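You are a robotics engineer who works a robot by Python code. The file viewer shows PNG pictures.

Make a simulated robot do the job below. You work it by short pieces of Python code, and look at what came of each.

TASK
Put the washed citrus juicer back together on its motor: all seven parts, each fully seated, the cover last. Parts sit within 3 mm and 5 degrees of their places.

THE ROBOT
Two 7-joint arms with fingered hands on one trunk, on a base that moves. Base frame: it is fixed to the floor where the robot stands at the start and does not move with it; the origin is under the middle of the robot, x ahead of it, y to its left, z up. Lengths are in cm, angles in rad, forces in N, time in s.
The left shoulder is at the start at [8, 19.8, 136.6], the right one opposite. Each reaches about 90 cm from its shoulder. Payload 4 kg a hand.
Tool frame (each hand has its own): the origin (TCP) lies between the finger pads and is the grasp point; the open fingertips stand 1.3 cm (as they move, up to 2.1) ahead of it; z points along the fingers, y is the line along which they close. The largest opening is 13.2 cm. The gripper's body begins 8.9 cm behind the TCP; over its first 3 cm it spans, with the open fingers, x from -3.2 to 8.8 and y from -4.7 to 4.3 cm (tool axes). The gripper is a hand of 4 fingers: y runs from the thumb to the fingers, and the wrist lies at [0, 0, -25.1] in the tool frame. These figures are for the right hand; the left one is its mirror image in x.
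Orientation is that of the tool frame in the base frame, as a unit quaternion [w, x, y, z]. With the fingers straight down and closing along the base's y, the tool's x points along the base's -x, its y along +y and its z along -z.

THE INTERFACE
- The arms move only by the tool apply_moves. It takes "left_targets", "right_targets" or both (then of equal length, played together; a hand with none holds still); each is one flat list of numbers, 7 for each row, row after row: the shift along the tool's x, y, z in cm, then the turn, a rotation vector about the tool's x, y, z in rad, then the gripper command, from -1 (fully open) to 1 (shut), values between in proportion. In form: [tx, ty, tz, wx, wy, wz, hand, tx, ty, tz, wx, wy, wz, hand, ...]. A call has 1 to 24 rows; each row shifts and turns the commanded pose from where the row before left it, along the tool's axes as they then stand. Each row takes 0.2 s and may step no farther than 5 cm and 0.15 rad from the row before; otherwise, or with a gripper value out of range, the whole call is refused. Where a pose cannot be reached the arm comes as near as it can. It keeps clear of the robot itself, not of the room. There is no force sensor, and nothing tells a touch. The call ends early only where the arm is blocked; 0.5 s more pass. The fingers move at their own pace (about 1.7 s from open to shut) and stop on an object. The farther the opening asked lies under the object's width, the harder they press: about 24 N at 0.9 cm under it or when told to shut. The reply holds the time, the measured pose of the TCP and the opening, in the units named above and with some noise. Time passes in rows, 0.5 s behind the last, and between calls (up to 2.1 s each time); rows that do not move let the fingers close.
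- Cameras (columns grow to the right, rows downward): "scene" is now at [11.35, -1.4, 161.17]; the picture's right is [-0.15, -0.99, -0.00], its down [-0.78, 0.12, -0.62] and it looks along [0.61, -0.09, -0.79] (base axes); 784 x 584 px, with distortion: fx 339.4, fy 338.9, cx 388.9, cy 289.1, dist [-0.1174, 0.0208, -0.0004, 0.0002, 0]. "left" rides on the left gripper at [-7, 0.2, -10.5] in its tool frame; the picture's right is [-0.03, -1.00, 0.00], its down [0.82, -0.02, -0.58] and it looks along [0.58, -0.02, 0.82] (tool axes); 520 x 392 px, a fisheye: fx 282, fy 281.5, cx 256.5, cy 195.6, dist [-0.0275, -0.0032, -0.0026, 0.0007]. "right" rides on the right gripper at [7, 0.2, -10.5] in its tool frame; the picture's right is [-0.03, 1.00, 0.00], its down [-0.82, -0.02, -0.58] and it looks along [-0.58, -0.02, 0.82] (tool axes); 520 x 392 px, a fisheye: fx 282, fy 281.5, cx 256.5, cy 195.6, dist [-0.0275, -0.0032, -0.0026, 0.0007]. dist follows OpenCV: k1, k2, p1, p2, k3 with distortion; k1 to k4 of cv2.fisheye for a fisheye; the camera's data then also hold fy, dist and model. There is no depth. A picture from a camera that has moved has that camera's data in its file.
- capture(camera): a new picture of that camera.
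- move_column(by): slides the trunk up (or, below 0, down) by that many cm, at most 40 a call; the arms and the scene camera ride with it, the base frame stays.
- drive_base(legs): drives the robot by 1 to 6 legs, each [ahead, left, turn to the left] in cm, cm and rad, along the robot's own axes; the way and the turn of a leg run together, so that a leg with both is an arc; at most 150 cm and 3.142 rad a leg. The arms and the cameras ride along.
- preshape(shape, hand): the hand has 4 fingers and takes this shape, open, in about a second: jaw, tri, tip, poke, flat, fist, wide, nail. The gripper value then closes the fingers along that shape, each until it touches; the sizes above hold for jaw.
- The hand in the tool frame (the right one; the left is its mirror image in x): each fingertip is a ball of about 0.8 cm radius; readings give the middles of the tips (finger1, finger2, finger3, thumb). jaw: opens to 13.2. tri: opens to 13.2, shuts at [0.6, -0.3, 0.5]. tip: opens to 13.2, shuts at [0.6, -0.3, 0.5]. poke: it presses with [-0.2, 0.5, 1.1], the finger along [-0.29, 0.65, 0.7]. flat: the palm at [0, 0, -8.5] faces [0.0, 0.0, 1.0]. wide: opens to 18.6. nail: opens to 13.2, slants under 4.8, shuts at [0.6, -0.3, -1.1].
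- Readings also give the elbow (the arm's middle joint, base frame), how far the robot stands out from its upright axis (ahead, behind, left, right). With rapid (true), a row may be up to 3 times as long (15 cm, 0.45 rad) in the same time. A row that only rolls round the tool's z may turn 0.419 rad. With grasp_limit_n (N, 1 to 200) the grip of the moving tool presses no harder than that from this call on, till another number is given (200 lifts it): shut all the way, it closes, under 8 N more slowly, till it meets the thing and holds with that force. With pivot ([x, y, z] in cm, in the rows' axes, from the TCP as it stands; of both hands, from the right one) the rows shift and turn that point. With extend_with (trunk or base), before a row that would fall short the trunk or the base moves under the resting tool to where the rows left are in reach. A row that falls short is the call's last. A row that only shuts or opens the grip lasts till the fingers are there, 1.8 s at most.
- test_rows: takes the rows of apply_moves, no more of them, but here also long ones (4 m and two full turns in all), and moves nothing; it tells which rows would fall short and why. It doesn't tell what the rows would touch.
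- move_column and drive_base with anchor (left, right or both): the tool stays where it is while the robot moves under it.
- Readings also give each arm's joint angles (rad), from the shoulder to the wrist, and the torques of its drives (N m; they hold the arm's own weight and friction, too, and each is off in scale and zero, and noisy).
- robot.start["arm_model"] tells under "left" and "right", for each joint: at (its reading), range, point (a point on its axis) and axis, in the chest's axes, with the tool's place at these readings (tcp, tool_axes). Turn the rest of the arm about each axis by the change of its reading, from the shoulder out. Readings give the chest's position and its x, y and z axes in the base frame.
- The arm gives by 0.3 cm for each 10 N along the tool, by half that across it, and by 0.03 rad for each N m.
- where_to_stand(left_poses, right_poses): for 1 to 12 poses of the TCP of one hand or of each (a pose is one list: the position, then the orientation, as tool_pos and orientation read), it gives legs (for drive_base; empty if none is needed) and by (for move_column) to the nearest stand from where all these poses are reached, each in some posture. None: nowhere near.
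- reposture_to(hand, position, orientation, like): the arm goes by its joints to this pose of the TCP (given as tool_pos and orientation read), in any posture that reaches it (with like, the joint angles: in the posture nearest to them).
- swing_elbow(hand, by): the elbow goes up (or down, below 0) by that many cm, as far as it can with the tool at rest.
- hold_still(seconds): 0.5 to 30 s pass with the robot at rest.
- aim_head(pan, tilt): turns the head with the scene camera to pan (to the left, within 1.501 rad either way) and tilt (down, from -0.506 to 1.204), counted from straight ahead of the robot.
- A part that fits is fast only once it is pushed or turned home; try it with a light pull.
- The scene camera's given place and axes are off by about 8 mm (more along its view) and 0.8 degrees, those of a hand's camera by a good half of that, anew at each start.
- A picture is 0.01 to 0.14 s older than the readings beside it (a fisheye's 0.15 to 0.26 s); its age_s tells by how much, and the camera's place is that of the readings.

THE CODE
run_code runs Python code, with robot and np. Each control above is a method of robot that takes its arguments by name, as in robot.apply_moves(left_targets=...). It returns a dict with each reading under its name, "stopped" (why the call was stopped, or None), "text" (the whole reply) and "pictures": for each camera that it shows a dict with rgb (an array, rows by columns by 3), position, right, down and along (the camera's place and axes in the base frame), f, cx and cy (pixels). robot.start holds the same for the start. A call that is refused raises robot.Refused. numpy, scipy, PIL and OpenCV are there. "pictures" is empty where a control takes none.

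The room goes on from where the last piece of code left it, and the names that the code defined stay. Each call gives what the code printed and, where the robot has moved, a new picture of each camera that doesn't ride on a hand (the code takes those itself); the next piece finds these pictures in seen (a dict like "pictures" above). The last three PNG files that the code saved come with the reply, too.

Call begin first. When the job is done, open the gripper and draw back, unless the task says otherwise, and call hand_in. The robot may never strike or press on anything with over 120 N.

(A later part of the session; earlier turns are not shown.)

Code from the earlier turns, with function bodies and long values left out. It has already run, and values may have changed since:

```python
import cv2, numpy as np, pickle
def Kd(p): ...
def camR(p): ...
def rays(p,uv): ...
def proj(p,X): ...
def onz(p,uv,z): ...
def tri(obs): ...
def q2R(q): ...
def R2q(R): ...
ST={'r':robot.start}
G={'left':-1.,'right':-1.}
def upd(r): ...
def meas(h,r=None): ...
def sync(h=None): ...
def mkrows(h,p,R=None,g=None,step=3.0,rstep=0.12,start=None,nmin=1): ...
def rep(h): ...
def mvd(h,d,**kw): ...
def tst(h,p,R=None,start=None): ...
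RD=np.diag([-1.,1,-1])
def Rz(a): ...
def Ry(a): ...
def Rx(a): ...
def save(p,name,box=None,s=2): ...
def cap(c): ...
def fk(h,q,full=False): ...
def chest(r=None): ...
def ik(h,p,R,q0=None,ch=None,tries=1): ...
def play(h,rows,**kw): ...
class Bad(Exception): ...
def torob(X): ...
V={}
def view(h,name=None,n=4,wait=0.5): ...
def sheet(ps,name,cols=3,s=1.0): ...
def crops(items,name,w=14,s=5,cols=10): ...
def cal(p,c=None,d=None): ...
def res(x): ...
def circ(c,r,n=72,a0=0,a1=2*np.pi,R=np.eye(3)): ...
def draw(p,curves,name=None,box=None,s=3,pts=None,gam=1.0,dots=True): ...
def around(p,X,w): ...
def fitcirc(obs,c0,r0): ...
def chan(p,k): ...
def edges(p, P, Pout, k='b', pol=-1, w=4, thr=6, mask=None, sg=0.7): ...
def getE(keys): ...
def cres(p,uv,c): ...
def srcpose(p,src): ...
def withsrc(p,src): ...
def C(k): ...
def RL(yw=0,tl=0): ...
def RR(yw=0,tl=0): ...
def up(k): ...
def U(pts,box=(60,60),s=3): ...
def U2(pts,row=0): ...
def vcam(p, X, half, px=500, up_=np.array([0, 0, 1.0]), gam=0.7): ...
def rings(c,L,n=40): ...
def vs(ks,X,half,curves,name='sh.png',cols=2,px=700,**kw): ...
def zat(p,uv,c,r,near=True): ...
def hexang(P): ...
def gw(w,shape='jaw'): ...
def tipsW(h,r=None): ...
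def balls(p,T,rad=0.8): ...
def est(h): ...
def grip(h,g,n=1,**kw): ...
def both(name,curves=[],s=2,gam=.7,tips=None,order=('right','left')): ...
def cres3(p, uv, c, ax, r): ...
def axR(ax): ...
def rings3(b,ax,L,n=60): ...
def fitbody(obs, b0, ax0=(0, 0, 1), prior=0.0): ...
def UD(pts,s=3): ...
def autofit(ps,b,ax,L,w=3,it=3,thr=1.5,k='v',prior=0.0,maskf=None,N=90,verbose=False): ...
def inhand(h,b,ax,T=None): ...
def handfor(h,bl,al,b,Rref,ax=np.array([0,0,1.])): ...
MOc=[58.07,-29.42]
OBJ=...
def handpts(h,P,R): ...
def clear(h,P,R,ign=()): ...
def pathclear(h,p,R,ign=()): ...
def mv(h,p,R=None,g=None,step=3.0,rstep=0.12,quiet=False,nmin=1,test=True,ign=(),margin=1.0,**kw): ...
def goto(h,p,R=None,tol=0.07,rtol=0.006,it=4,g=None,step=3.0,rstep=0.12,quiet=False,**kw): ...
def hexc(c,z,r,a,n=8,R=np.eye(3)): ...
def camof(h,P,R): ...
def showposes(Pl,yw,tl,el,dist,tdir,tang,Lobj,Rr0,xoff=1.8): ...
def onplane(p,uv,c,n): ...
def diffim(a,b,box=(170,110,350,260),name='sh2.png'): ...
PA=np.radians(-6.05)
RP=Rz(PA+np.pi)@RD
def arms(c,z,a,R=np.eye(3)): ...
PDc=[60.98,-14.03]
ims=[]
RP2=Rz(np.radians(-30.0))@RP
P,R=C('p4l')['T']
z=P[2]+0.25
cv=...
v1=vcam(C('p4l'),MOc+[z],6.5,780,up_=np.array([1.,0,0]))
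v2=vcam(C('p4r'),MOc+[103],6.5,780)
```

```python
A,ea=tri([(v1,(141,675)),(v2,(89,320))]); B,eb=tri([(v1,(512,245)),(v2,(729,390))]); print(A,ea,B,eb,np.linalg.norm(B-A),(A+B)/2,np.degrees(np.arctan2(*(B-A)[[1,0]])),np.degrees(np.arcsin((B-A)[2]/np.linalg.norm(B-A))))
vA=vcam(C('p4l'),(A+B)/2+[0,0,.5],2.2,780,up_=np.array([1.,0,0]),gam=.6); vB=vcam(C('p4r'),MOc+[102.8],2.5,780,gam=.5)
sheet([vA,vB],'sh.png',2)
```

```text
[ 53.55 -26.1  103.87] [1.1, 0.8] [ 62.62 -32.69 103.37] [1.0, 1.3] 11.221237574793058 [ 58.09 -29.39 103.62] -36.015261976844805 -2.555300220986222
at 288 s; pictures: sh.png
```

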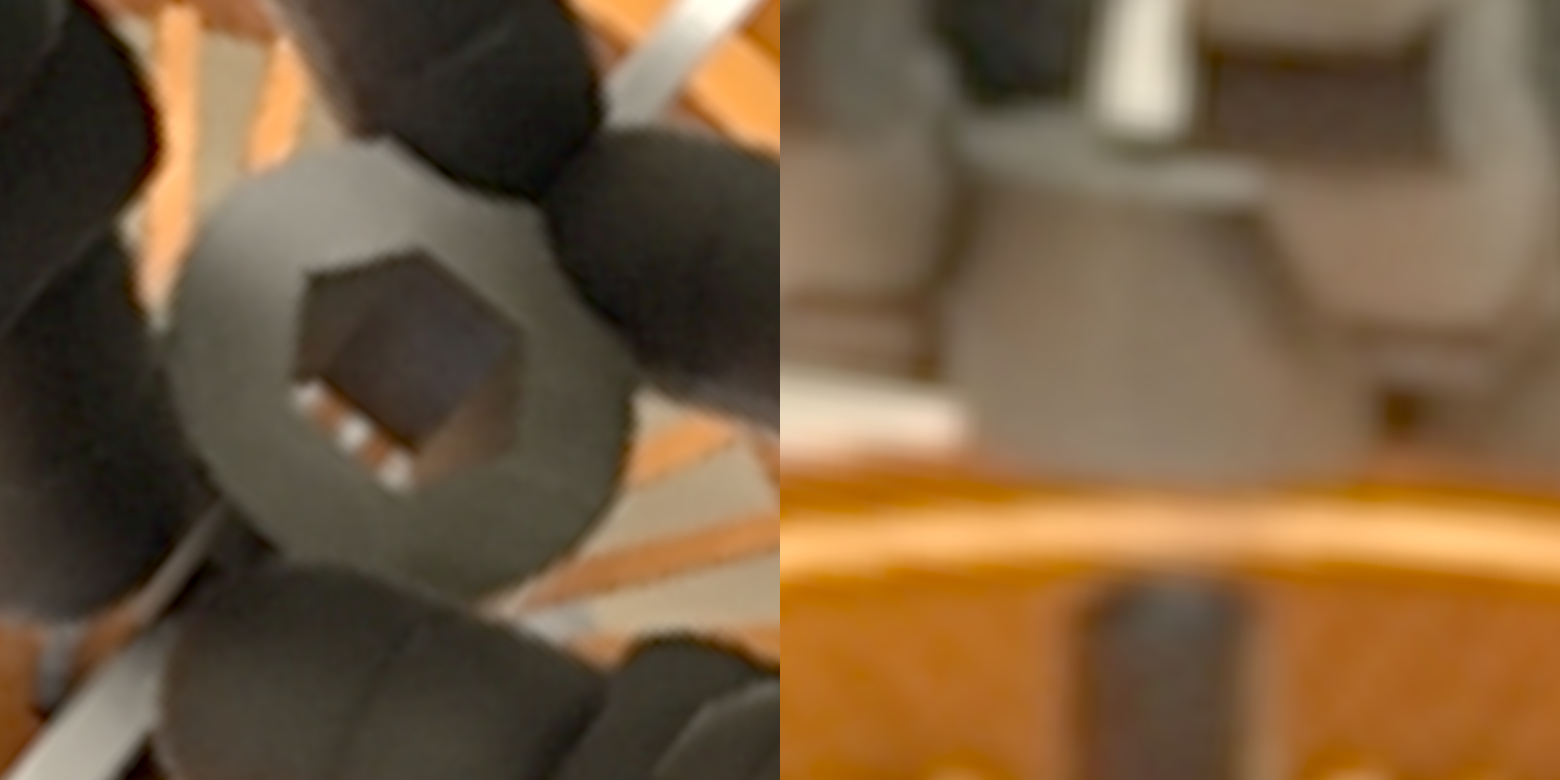

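```python
u=(B-A)/np.linalg.norm(B-A); a=np.array([0,0,1.])-u*u[2]; a/=np.linalg.norm(a); b=(A+B)/2-1.17*a
T=C('p4l')['T']; bl,al=inhand('left',b,a,T); print(b,bl,al)
SPT=[58.08,-29.45]
Pt,Rt=handfor('left',bl,al,SPT+[102.1],Rz(np.radians(0.7))@T[1])
goto('left',Pt,Rt,it=3,tol=0.05,ign=('asp','mot'))
view('left','p5l',n=3,wait=0); view('right','p5r',n=3,wait=0)
def padshow(k,zb):
    cv=[hexc(SPT,zb+1.85,0.76,-5,3),circ([*SPT,zb+1.85],1.41,30),circ([*SPT,zb],1.41,30),arms(SPT,zb+1.17,np.radians(-35.3)),hexc(SPT,101.45,0.69,-5,3)]
    v1=vcam(C(k+'l'),SPT+[zb+1.5],3.5,780,up_=np.array([1.,0,0]));v2=vcam(C(k+'r'),SPT+[zb+.5],6.5,780)
    sheet([draw(v1,cv,s=1),draw(v2,cv,s=1)],'sh.png',2); return v1,v2
v1,v2=padshow('p5',102.1)
```

```text
[ 58.05 -29.36 102.45] [-0.01  0.    1.86] [ 0.04  0.   -1.  ]
left goto 3 pos [ 57.98 -29.54 103.82] err [-0.05 -0.13 -0.14] rot [-0.0, -0.009, -0.004] w 0.83 q [-0.527, 0.108, 0.895, 0.965, 2.168, 2.477, 0.654]
at 290 s; pictures: scene, sh.png
```

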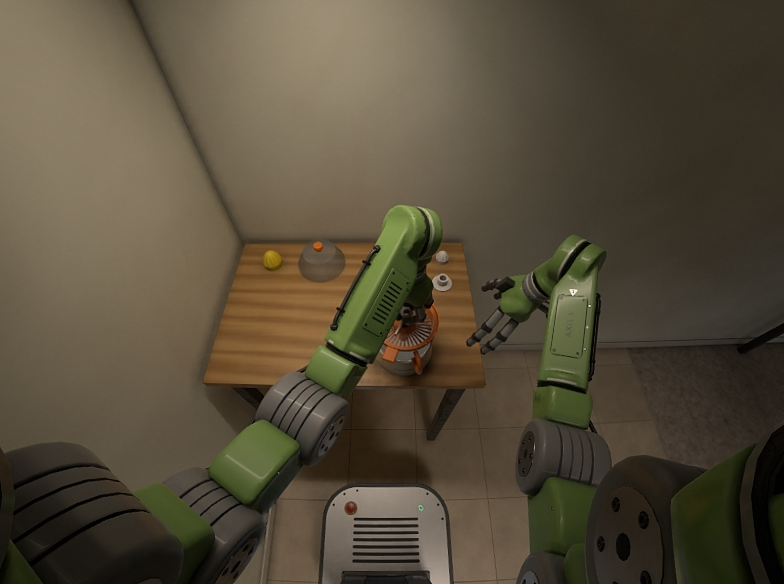

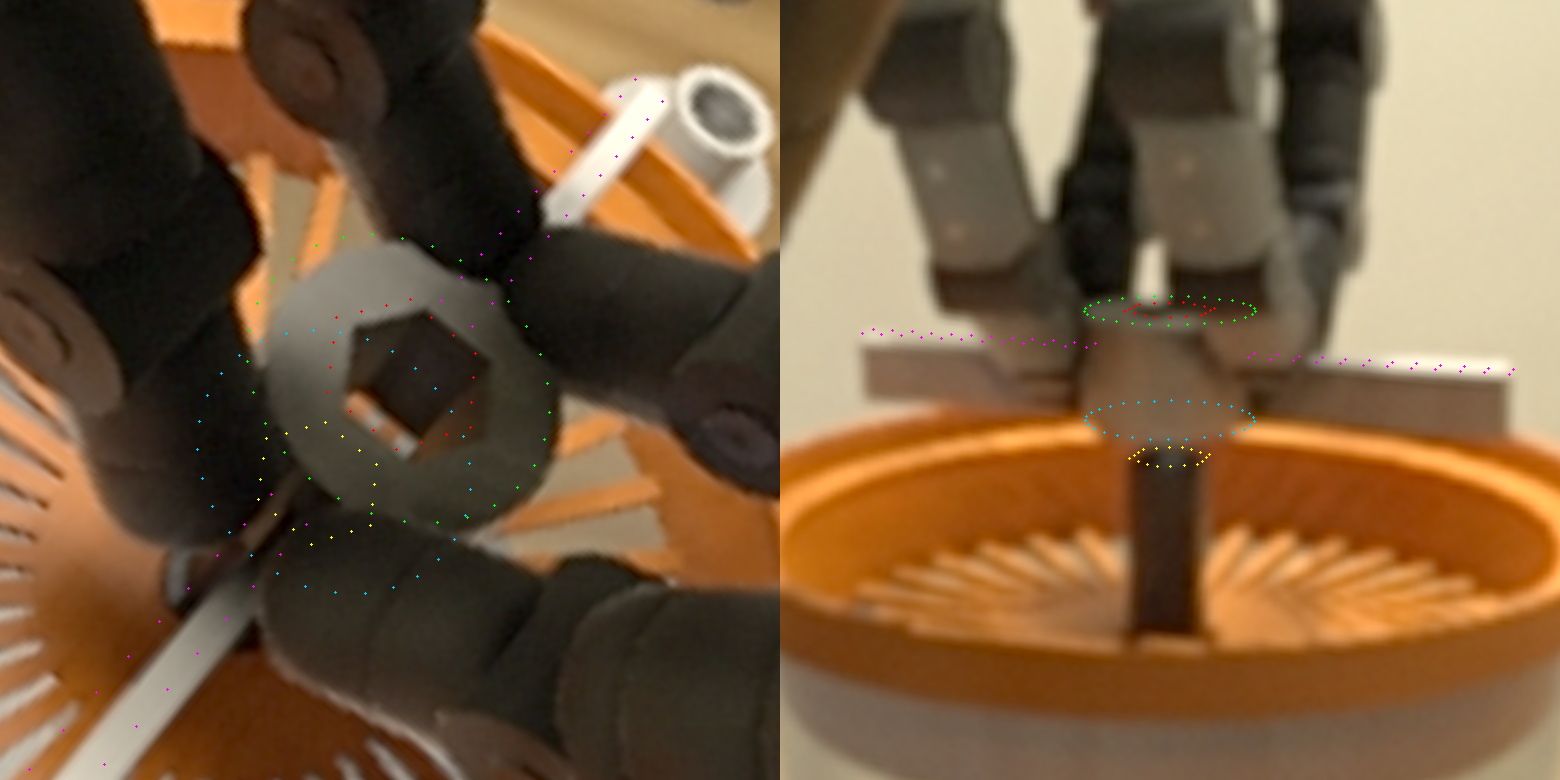

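```python
mvd('left',[0.09,0.1,-0.1],ign=('asp','mot'))
mvd('left',[0,0,-1.5],step=0.2,ign=('asp','mot')); print(ST['r']['left_joint torques'],ST['r']['left_fingertips'])
view('left','p6l',n=3,wait=0); view('right','p6r',n=3,wait=0)
v1,v2=padshow('p6',100.45)
```

```text
left t 290.7 pos [ 58.16 -29.31 103.82] err [0.09 0.13 0.1 ] roterr [-0.0, -0.0, 0.001] w 0.9 q [-0.524, 0.106, 0.894, 0.967, 2.169, 2.475, 0.653]
left t 292.8 pos [ 58.07 -29.31 102.37] err [0.   0.13 0.15] roterr [-0.0, -0.0, -0.001] w 0.82 q [-0.524, 0.11, 0.846, 0.988, 2.206, 2.426, 0.689]
[-0.21, 14.15, 14.58, 6.77, 0.24, -0.02, 0.09] [[-1.85, 0.83, 0.29], [1.81, 0.61, 0.33], [1.77, -0.56, 0.26], [-1.83, -0.93, 0.47]]
at 293 s; pictures: scene, sh.png
```

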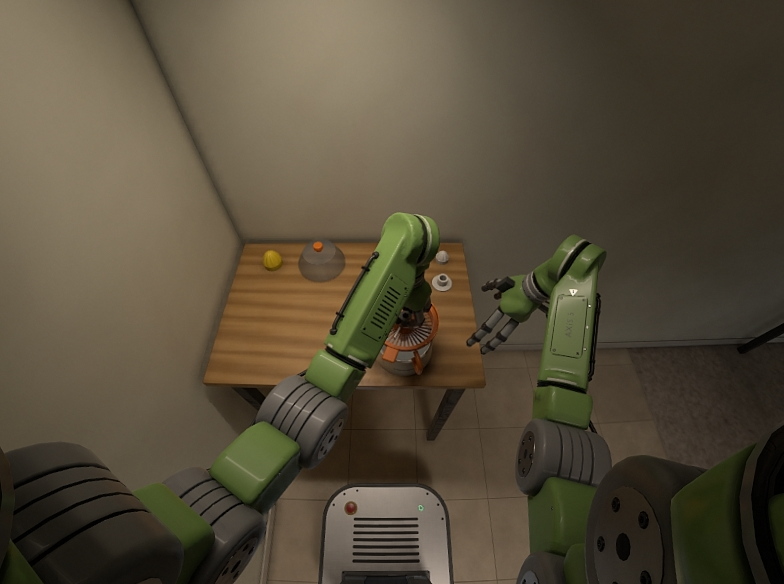

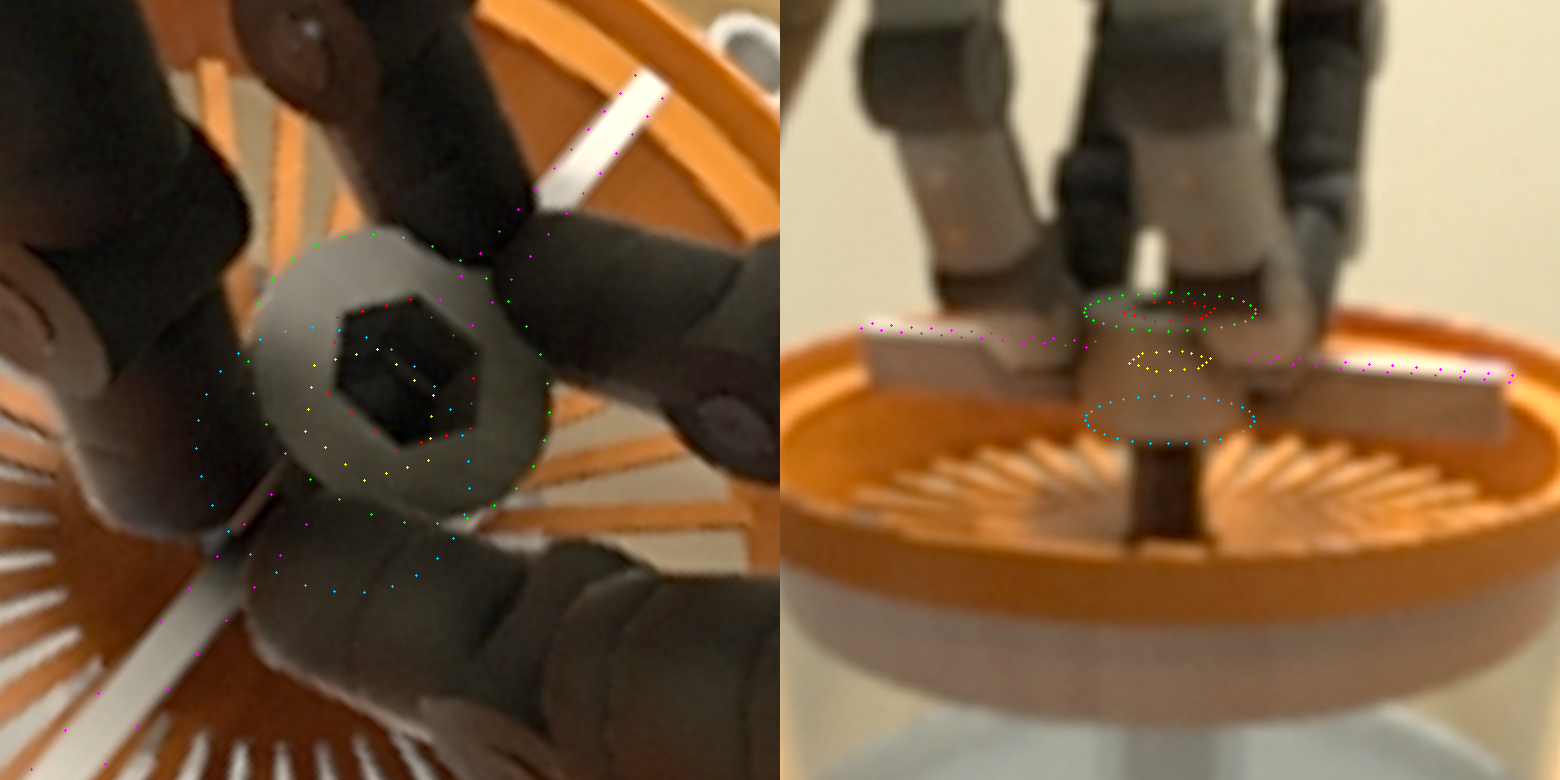

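```python
for dz in (-1.1,-0.9,-0.3):
    mvd('left',[0,-0.02,dz],step=0.2,ign=('asp','mot')); print(ST['r']['left_joint torques'],ST['r']['left_fingertips'])
view('left','p7l',n=3,wait=0); view('right','p7r',n=3,wait=0)
v1,v2=padshow('p7',98.25)
```

```text
left t 294.5 pos [ 57.98 -29.17 101.03] err [-0.09  0.29 -0.09] roterr [-0.0, -0.0, -0.001] w 0.85 q [-0.524, 0.11, 0.81, 1.002, 2.236, 2.384, 0.717]
[-0.32, 14.13, 14.28, 7.03, 0.27, -0.03, 0.13] [[-1.85, 0.83, 0.29], [1.81, 0.61, 0.33], [1.77, -0.56, 0.26], [-1.83, -0.93, 0.47]]
left t 296.0 pos [ 58.05 -29.31 100.38] err [-0.02  0.17  0.16] roterr [-0.0, -0.0, -0.001] w 0.84 q [-0.522, 0.117, 0.782, 1.005, 2.257, 2.354, 0.738]
[-0.31, 14.0, 14.18, 6.92, 0.24, -0.04, 0.11] [[-1.85, 0.83, 0.29], [1.81, 0.61, 0.33], [1.77, -0.56, 0.26], [-1.83, -0.93, 0.47]]
left t 296.9 pos [ 58.14 -29.42 100.16] err [0.07 0.08 0.24] roterr [0.0, 0.002, -0.001] w 0.87 q [-0.522, 0.124, 0.768, 1.005, 2.267, 2.34, 0.749]
[-0.23, 13.33, 12.7, 6.12, 0.35, -0.07, 0.14] [[-1.85, 0.83, 0.29], [1.81, 0.61, 0.33], [1.77, -0.56, 0.26], [-1.83, -0.93, 0.47]]
at 297 s; pictures: scene, sh.png
```

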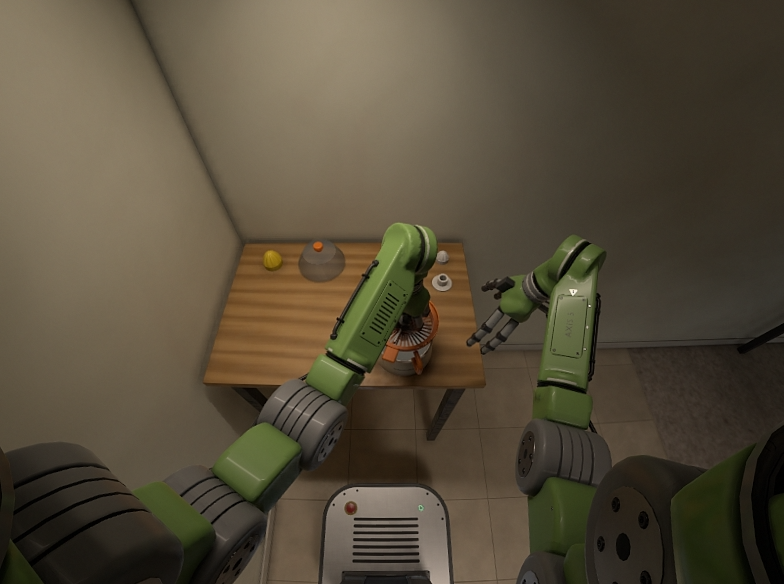

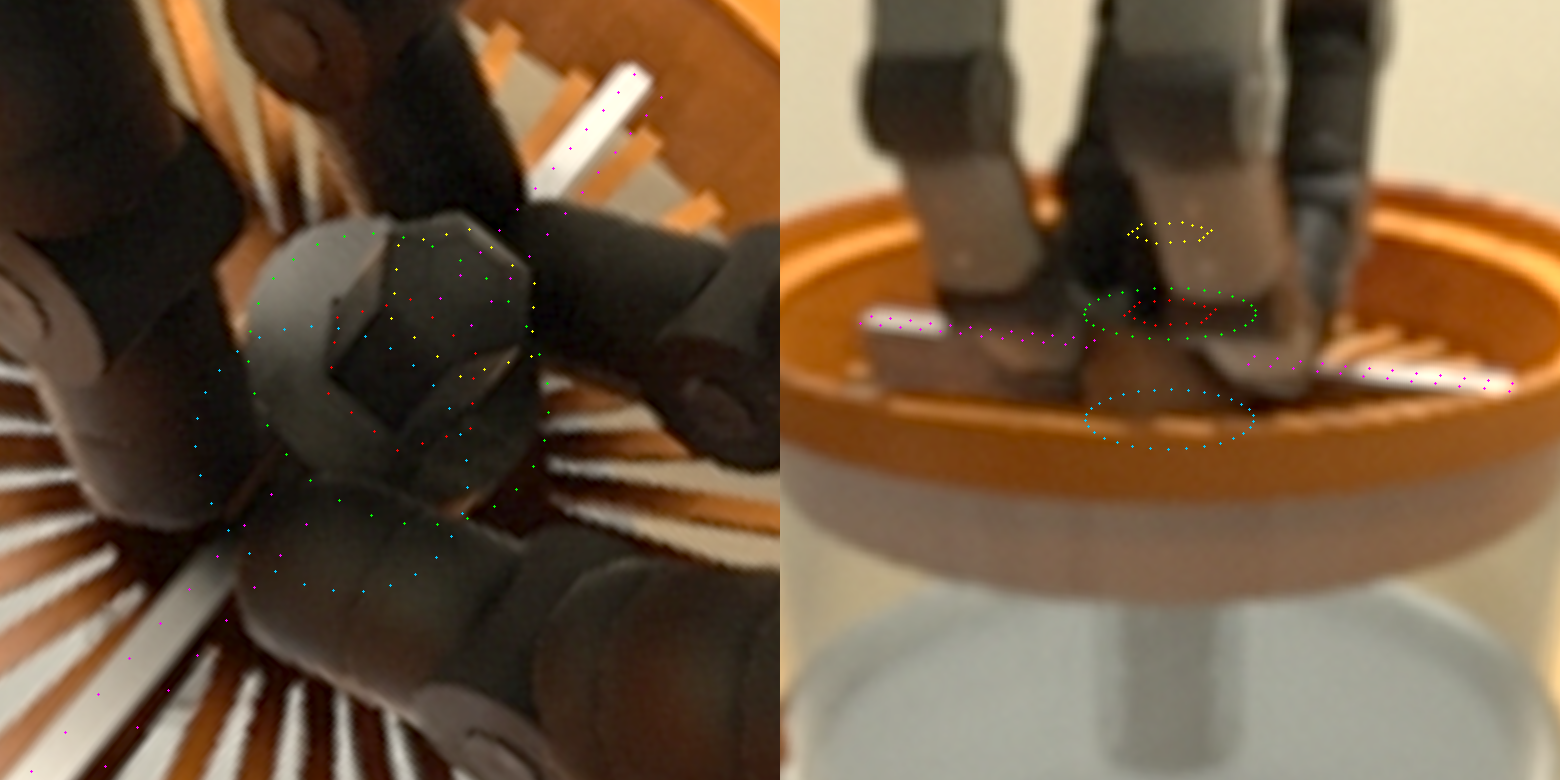

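```python
play('left',[[0,0,0,0,0,0,gw(w)] for w in (0.6,1.1,1.6,2.2,3.2)]); print(ST['r']['left_gripper_width'],ST['r']['left_fingertips'])
mvd('left',[0,0,5],step=1,ign=('asp','mot'),grasp_limit_n=200)
mv('left',np.array(MOc+[105.3])+Rz(np.radians(-36))@[4.5,0,0],RP2)
view('left','p8l',n=6); view('right','p8r',n=6,wait=0)
v1,v2=padshow('p8',98.25)
```

```text
3.29 [[-1.77, 2.44, 0.43], [1.81, 2.46, 0.57], [1.73, -2.33, 0.51], [-1.76, -2.4, 0.49]]
left t 300.4 pos [ 58.1  -29.31 105.01] err [0.03 0.19 0.09] roterr [0.001, 0.003, -0.001] w 3.29 q [-0.522, 0.11, 0.932, 0.962, 2.112, 2.548, 0.592]
left t 301.3 pos [ 61.78 -32.04 105.25] err [ 0.07  0.03 -0.05] roterr [0.005, 0.009, 0.003] w 3.29 q [-0.515, 0.398, 0.745, 0.773, 2.169, 2.489, 0.637]
at 302 s; pictures: scene, sh.png
```

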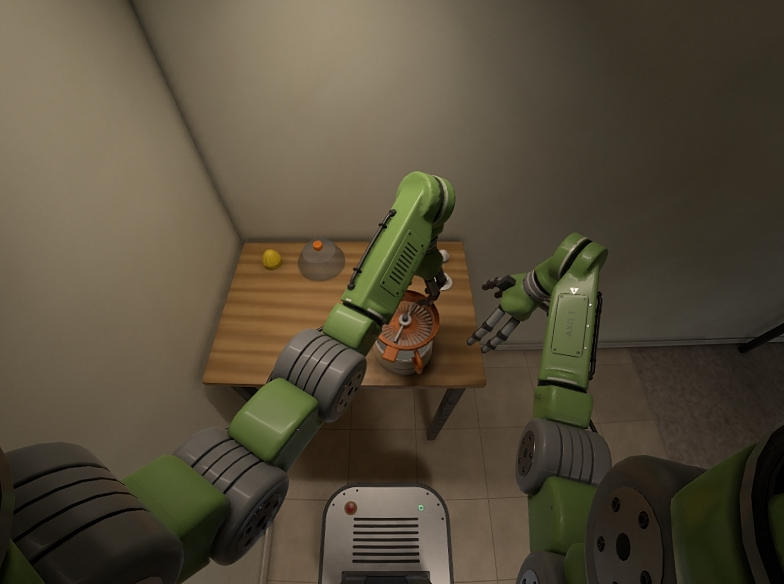

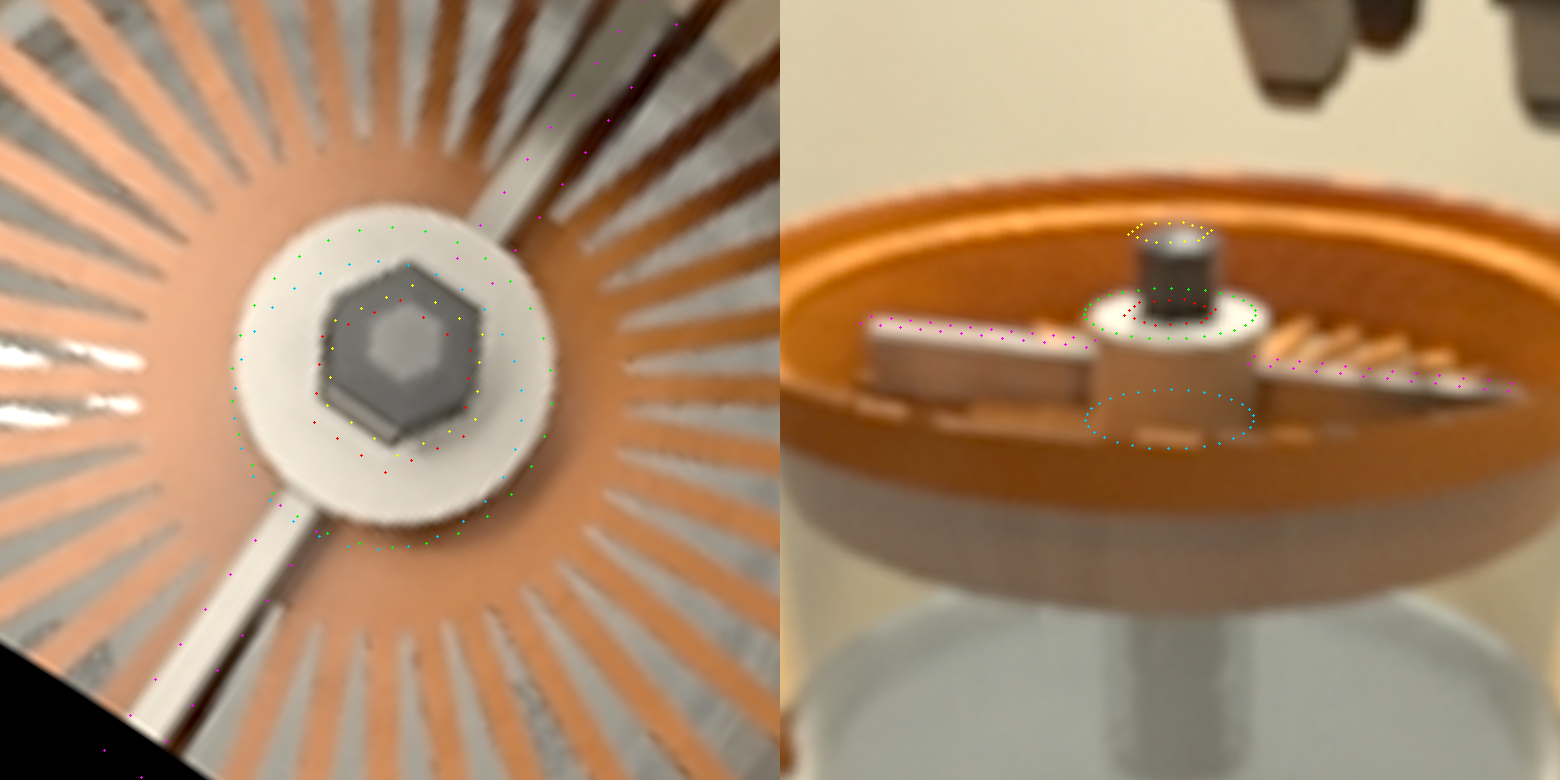

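```python
cv=rings(MOc,[(92.7,7.12),(100.95,7.62),(85.15,7.0)],80)+rings(SPT,[(101.45,0.69)],20)
vv=vs(['st6r','p8r'],MOc+[96],11,cv,px=780)
for k in ('st6r','p4r','p6r','p7r','p8r'): print(k,C(k)['position'],V[k]['position'],V[k]['tool'][0])
```

```text
st6r [ 49.98 -56.   108.67] [ 49.55 -56.06 108.87] [ 54.97 -47.07 102.02]
p4r [ 50.   -55.95 108.64] [ 49.55 -56.06 108.89] [ 55.   -46.98 101.95]
p6r [ 50.   -55.95 108.64] [ 49.55 -56.06 108.89] [ 55.01 -46.98 101.95]
p7r [ 49.96 -55.94 108.65] [ 49.52 -56.04 108.9 ] [ 54.97 -46.97 101.97]
p8r [ 50.04 -56.03 108.6 ] [ 49.59 -56.09 108.87] [ 55.05 -47.1  101.89]
at 302 s; pictures: sh.png
```

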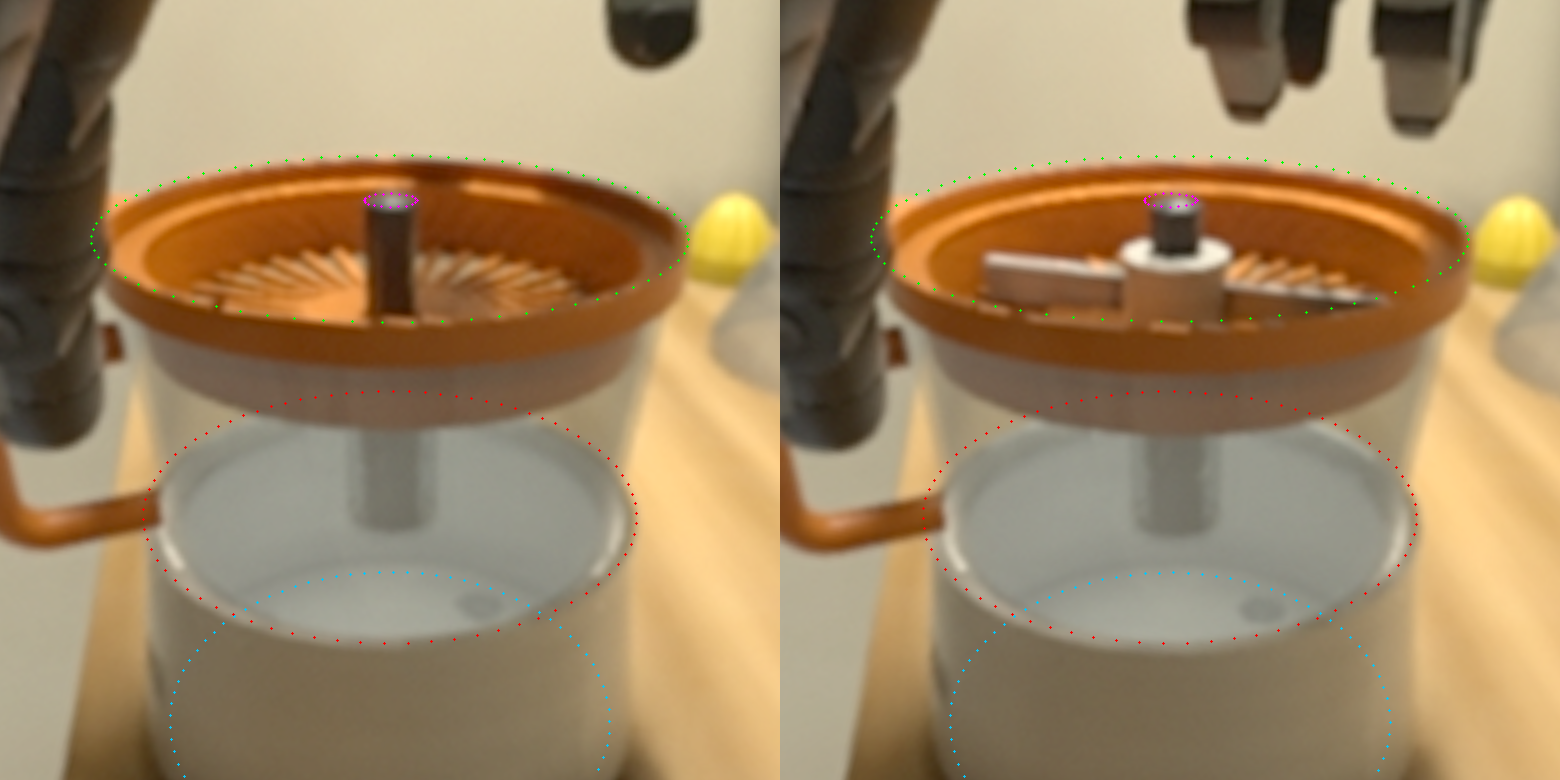

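```python
mv('left',[64,-12,106],RL(0,0.1),g=-1)
mv('right',[58,-52,103],RR(0.2,0.1))
r=upd(robot.drive_base(legs=[[16,0,0]])); sync(); print(r['robot x, y, heading'],meas('left')[0],meas('right')[0])
mv('left',[84,-10,101],RL(0,0.1)); view('left','c0',n=6)
mv('left',[86,2,97],RL(0.1,0.15)); view('left','c1',n=6)
mv('left',[82,-1,93],RL(0.4,0.5)); view('left','c2',n=6)
mv('right',[80,-47,96],RR(0,0.2)); view('right','c3',n=6)
YC=[92.9,5.4]; CVc=[90.35,-9.85]; SMc=[86.67,-47.29]
vv=vs(['c1','c2'],YC+[88],4.5,rings(YC,[(85.15,2.8)]),px=780)
vv2=vs(['c0','a0'],CVc+[88.5],9.5,rings(CVc,[(85.15,7.1)]),px=780,name='sh2.png')
vv3=vs(['c3','a3','a4','s4l'],SMc+[86.8],2.8,rings(SMc,[(85.15,1.8)]),px=600,name='sh3.png')
```

```text
left t 303.7 pos [ 64.   -11.81 105.85] err [ 0.    0.19 -0.15] roterr [0.002, 0.002, 0.004] w 13.17 q [-0.14, -0.051, 1.005, 1.124, 2.053, 2.611, 0.632]
right t 305.8 pos [ 57.96 -51.96 103.08] err [-0.04  0.04  0.08] roterr [0.004, -0.0, -0.004] w 13.17 q [0.176, -0.141, 1.175, 0.901, 2.321, 2.332, 0.351]
[25.21, -19.82, -0.15] [ 80.45 -14.36 105.74] [ 74.52 -54.4  103.03]
left t 309.2 pos [ 83.91  -9.91 100.87] err [-0.09  0.09 -0.13] roterr [-0.003, -0.0, 0.004] w 13.17 q [-0.026, 0.077, 0.768, 1.124, 2.244, 2.379, 0.702]
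left t 311.5 pos [85.97  2.03 97.28] err [-0.03  0.03  0.28] roterr [-0.002, -0.004, 0.004] w 13.17 q [0.232, 0.11, 0.63, 1.145, 2.419, 2.149, 0.7]
Traceback (most recent call last):
  File "code67", line 7, in <module>
    mv('left',[82,-1,93],RL(0.4,0.5)); view('left','c2',n=6)
    ~~^^^^^^^^^^^^^^^^^^^^^^^^^^^^^^^
  File "code37", line 39, in mv
    if d<margin: raise Bad('clearance %s %s'%(k,d))
                 ^^^^^^^^^^^^^^^^^^^^^^^^^^^^^^^^^^
Bad: clearance cover -0.24
at 312 s; pictures: scene
```

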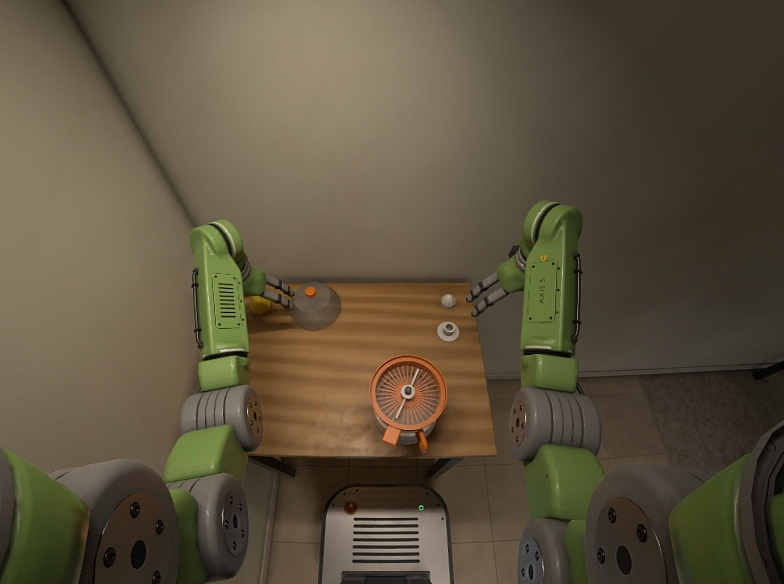

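```python
mv('left',[78,1,93],RL(0.3,0.5)); view('left','c2',n=6)
mv('right',[80,-47,96],RR(0,0.2)); view('right','c3',n=6)
YC=[92.9,5.4]; CVc=[90.35,-9.85]; SMc=[86.67,-47.29]
vv=vs(['c1','c2'],YC+[88],4.5,rings(YC,[(85.15,2.8)]),px=780)
vv2=vs(['c0','a0'],CVc+[88.5],9.5,rings(CVc,[(85.15,7.1)]),px=780,name='sh2.png')
vv3=vs(['c3','a3','a4','s4l'],SMc+[86.8],2.8,rings(SMc,[(85.15,1.8)]),px=600,name='sh3.png')
```

```text
left t 313.4 pos [77.88  0.83 93.12] err [-0.12 -0.17  0.12] roterr [-0.002, -0.001, 0.004] w 13.17 q [0.169, -0.386, 0.508, 1.705, 2.608, 1.585, 1.236]
right t 315.9 pos [ 79.97 -46.95  95.88] err [-0.03  0.05 -0.12] roterr [0.005, -0.003, 0.002] w 13.17 q [-0.023, -0.012, 0.824, 0.99, 2.505, 1.951, 0.958]
at 316 s; pictures: scene, sh.png, sh2.png, sh3.png
```

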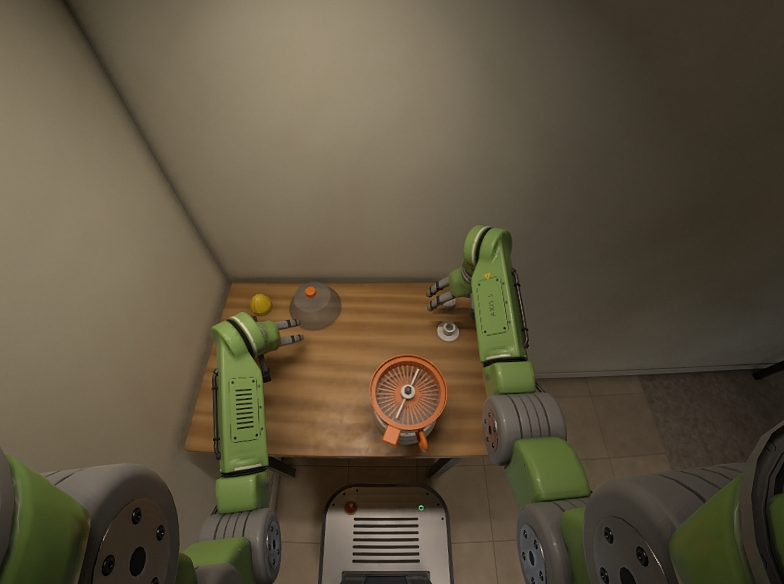

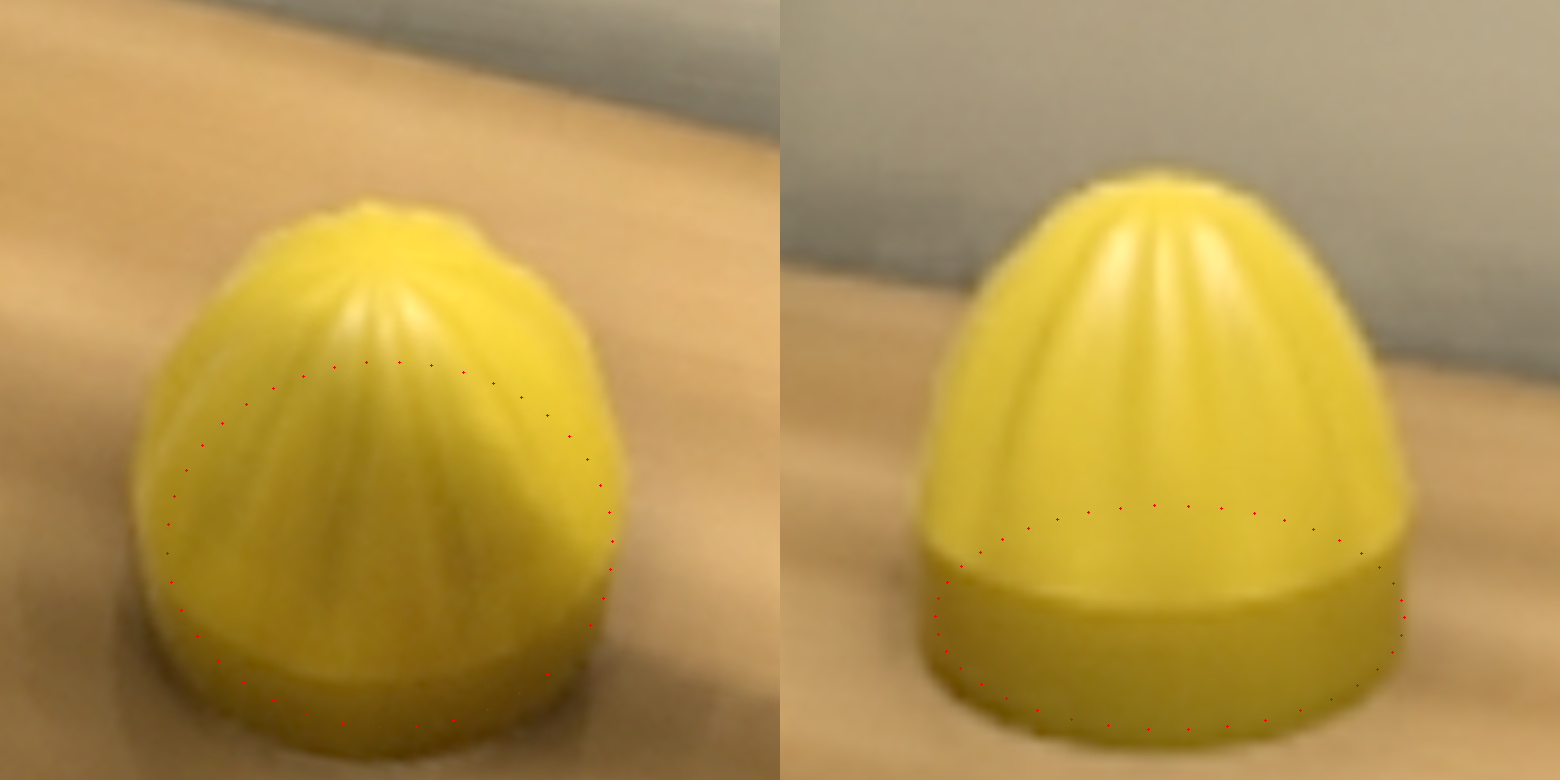

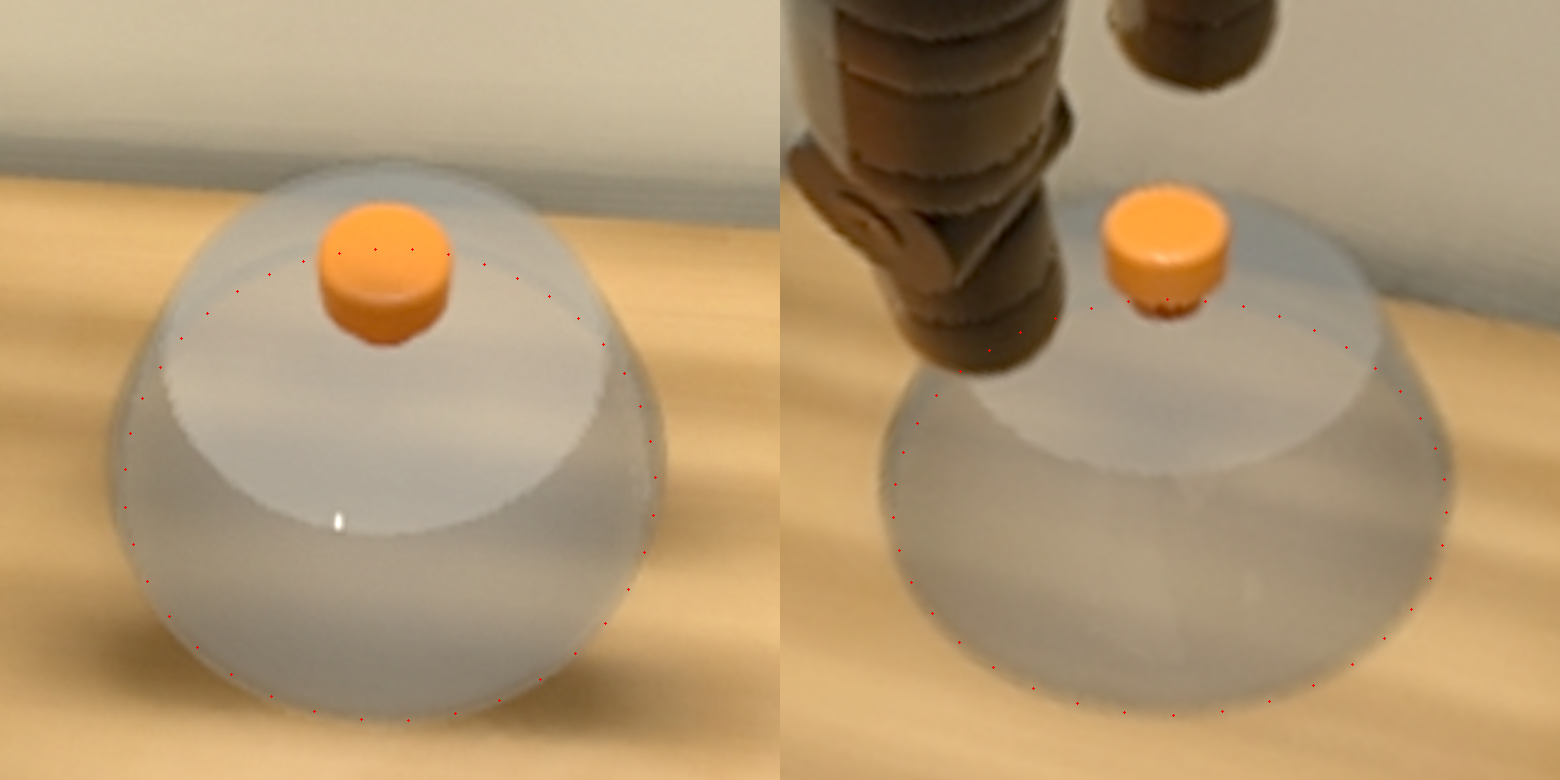

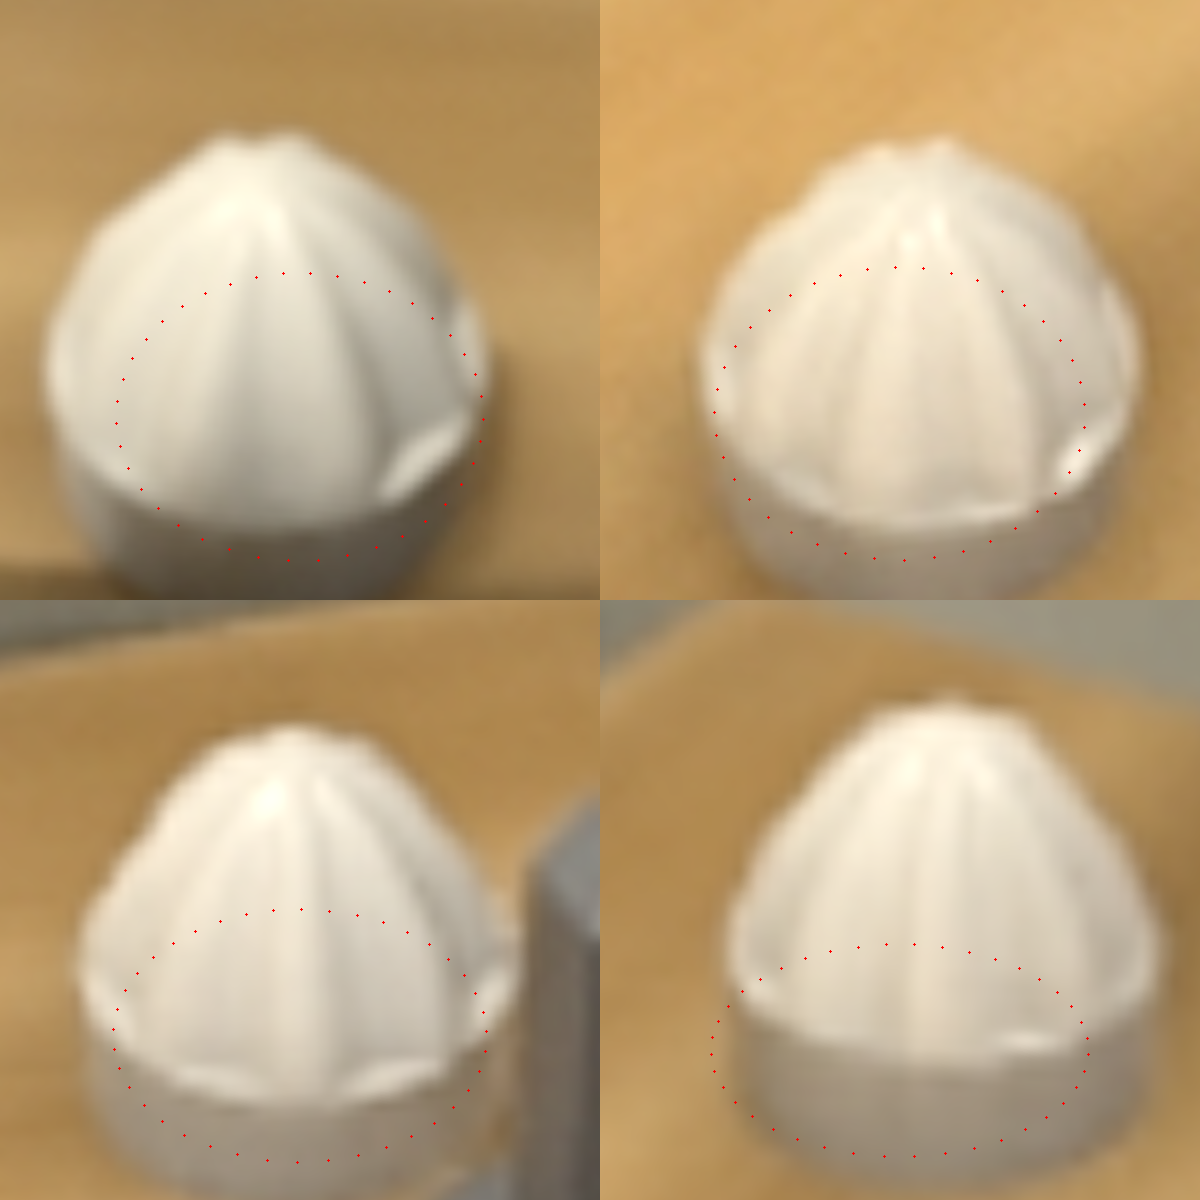

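```python
print('small skirt top',fitcirc([(vv3[0],[(45,365),(492,365),(268,527)]),(vv3[1],[(100,355),(542,355),(320,530)]),(vv3[2],[(78,365),(523,365),(300,505)]),(vv3[3],[(128,355),(562,350),(345,465)])],SMc+[86.3],2))
print('small tip',tri([(vv3[0],(265,180)),(vv3[1],(320,190)),(vv3[2],(298,150)),(vv3[3],(345,105))]))
print('big skirt top',fitcirc([(vv[0],[(133,490),(626,490),(378,683)]),(vv[1],[(138,520),(632,515),(385,612)])],YC+[86.8],2.9))
print('big base',fitcirc([(vv[0],[(378,758),(180,680),(570,690)]),(vv[1],[(385,750),(142,650),(625,650)])],YC+[85.2],2.9))
print('big tip',tri([(vv[0],(380,250)),(vv[1],(385,180))]))
print('cover base',fitcirc([(vv2[0],[(110,465),(667,465),(388,724)]),(vv2[1],[(99,490),(675,490),(388,717)])],CVc+[85.2],7.2))
print('cover top',fitcirc([(vv2[0],[(160,345),(608,345),(385,535),(385,162)]),(vv2[1],[(603,330),(385,474),(385,185)])],CVc+[91],5))
print('knob top',fitcirc([(vv2[0],[(318,255),(453,255),(386,201),(386,305)]),(vv2[1],[(322,225),(450,225),(386,184),(386,264)])],CVc+[94],1.4))
vv4=vs(['c2','l7'],CVc+[89.5],8.5,rings(CVc,[(85.15,7.2)]),px=780)
```

```text
small skirt top (array([ 86.16, -47.  ,  86.65,   2.02]), np.float64(5.537130603163388))
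small tip (array([ 86.1 , -46.94,  89.09]), [4.6, 11.8, 5.7, 8.9])
big skirt top (array([92.59,  5.43, 86.83,  2.92]), np.float64(2.8874903345125014))
big base (array([92.46,  5.37, 85.2 ,  2.89]), np.float64(5.000427112448963))
big tip (array([92.66,  5.42, 90.62]), [2.8, 2.7])
cover base (array([90.54, -9.78, 85.27,  7.41]), np.float64(1.5356199758186617))
cover top (array([90.58, -9.74, 90.74,  5.06]), np.float64(1.8740443282159718))
knob top (array([90.63, -9.77, 93.45,  1.4 ]), np.float64(1.4999046955082316))
at 316 s; pictures: sh.png
```

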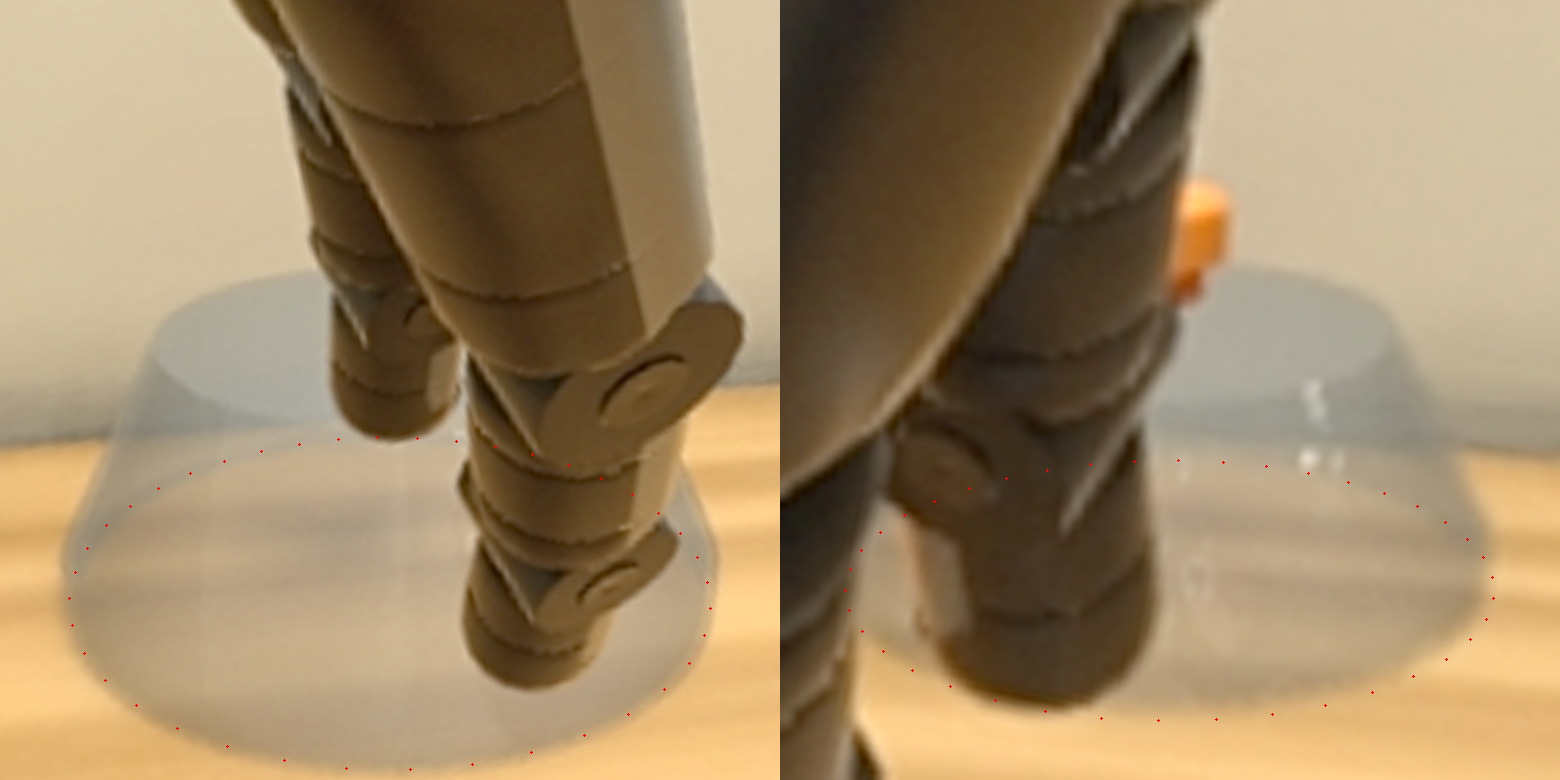

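```python
SMc=[86.13,-46.98]; YC=[92.6,5.42]; CVc=[90.57,-9.77]
OBJ['small']=[SMc,2.05,89.1];OBJ['yel']=[YC,2.95,90.7];OBJ['cover']=[CVc,7.35,90.8];OBJ['knob']=[CVc,1.45,93.5]
grip('right',gw(5.4))
goto('right',SMc+[92],RR(0,0),it=2)
print(tst('right',SMc+[86.45],RR(0,0)))
view('right','k0',n=6)
SML=[(1.45,2.0),(0,2.0),(3.9,0.1)]
v1=vcam(C('k0'),SMc+[87],3.5,780,up_=np.array([1.,0,0]))
sheet([draw(v1,rings3(SMc+[85.15],[0,0,1],SML),s=1)],'sh.png',1)
```

```text
right w 5.38 [[1.85, 3.43, 0.5], [-1.78, 3.34, 0.54], [-1.82, -3.42, 0.41], [1.78, -3.46, 0.5]]
right goto 2 pos [ 86.07 -47.12  91.93] err [-0.06 -0.14 -0.07] rot [0.003, -0.002, 0.001] w 5.41 q [-0.033, 0.614, 0.393, 0.489, 2.581, 1.801, 1.042]
every row is in reach
right fingertips at the last pose, as now bent (base frame): [[84.7, -43.3, 86.0], [88.2, -43.8, 86.0], [87.2, -50.7, 86.1], [83.6, -50.1, 86.1]]
at 321 s; pictures: scene, sh.png
```

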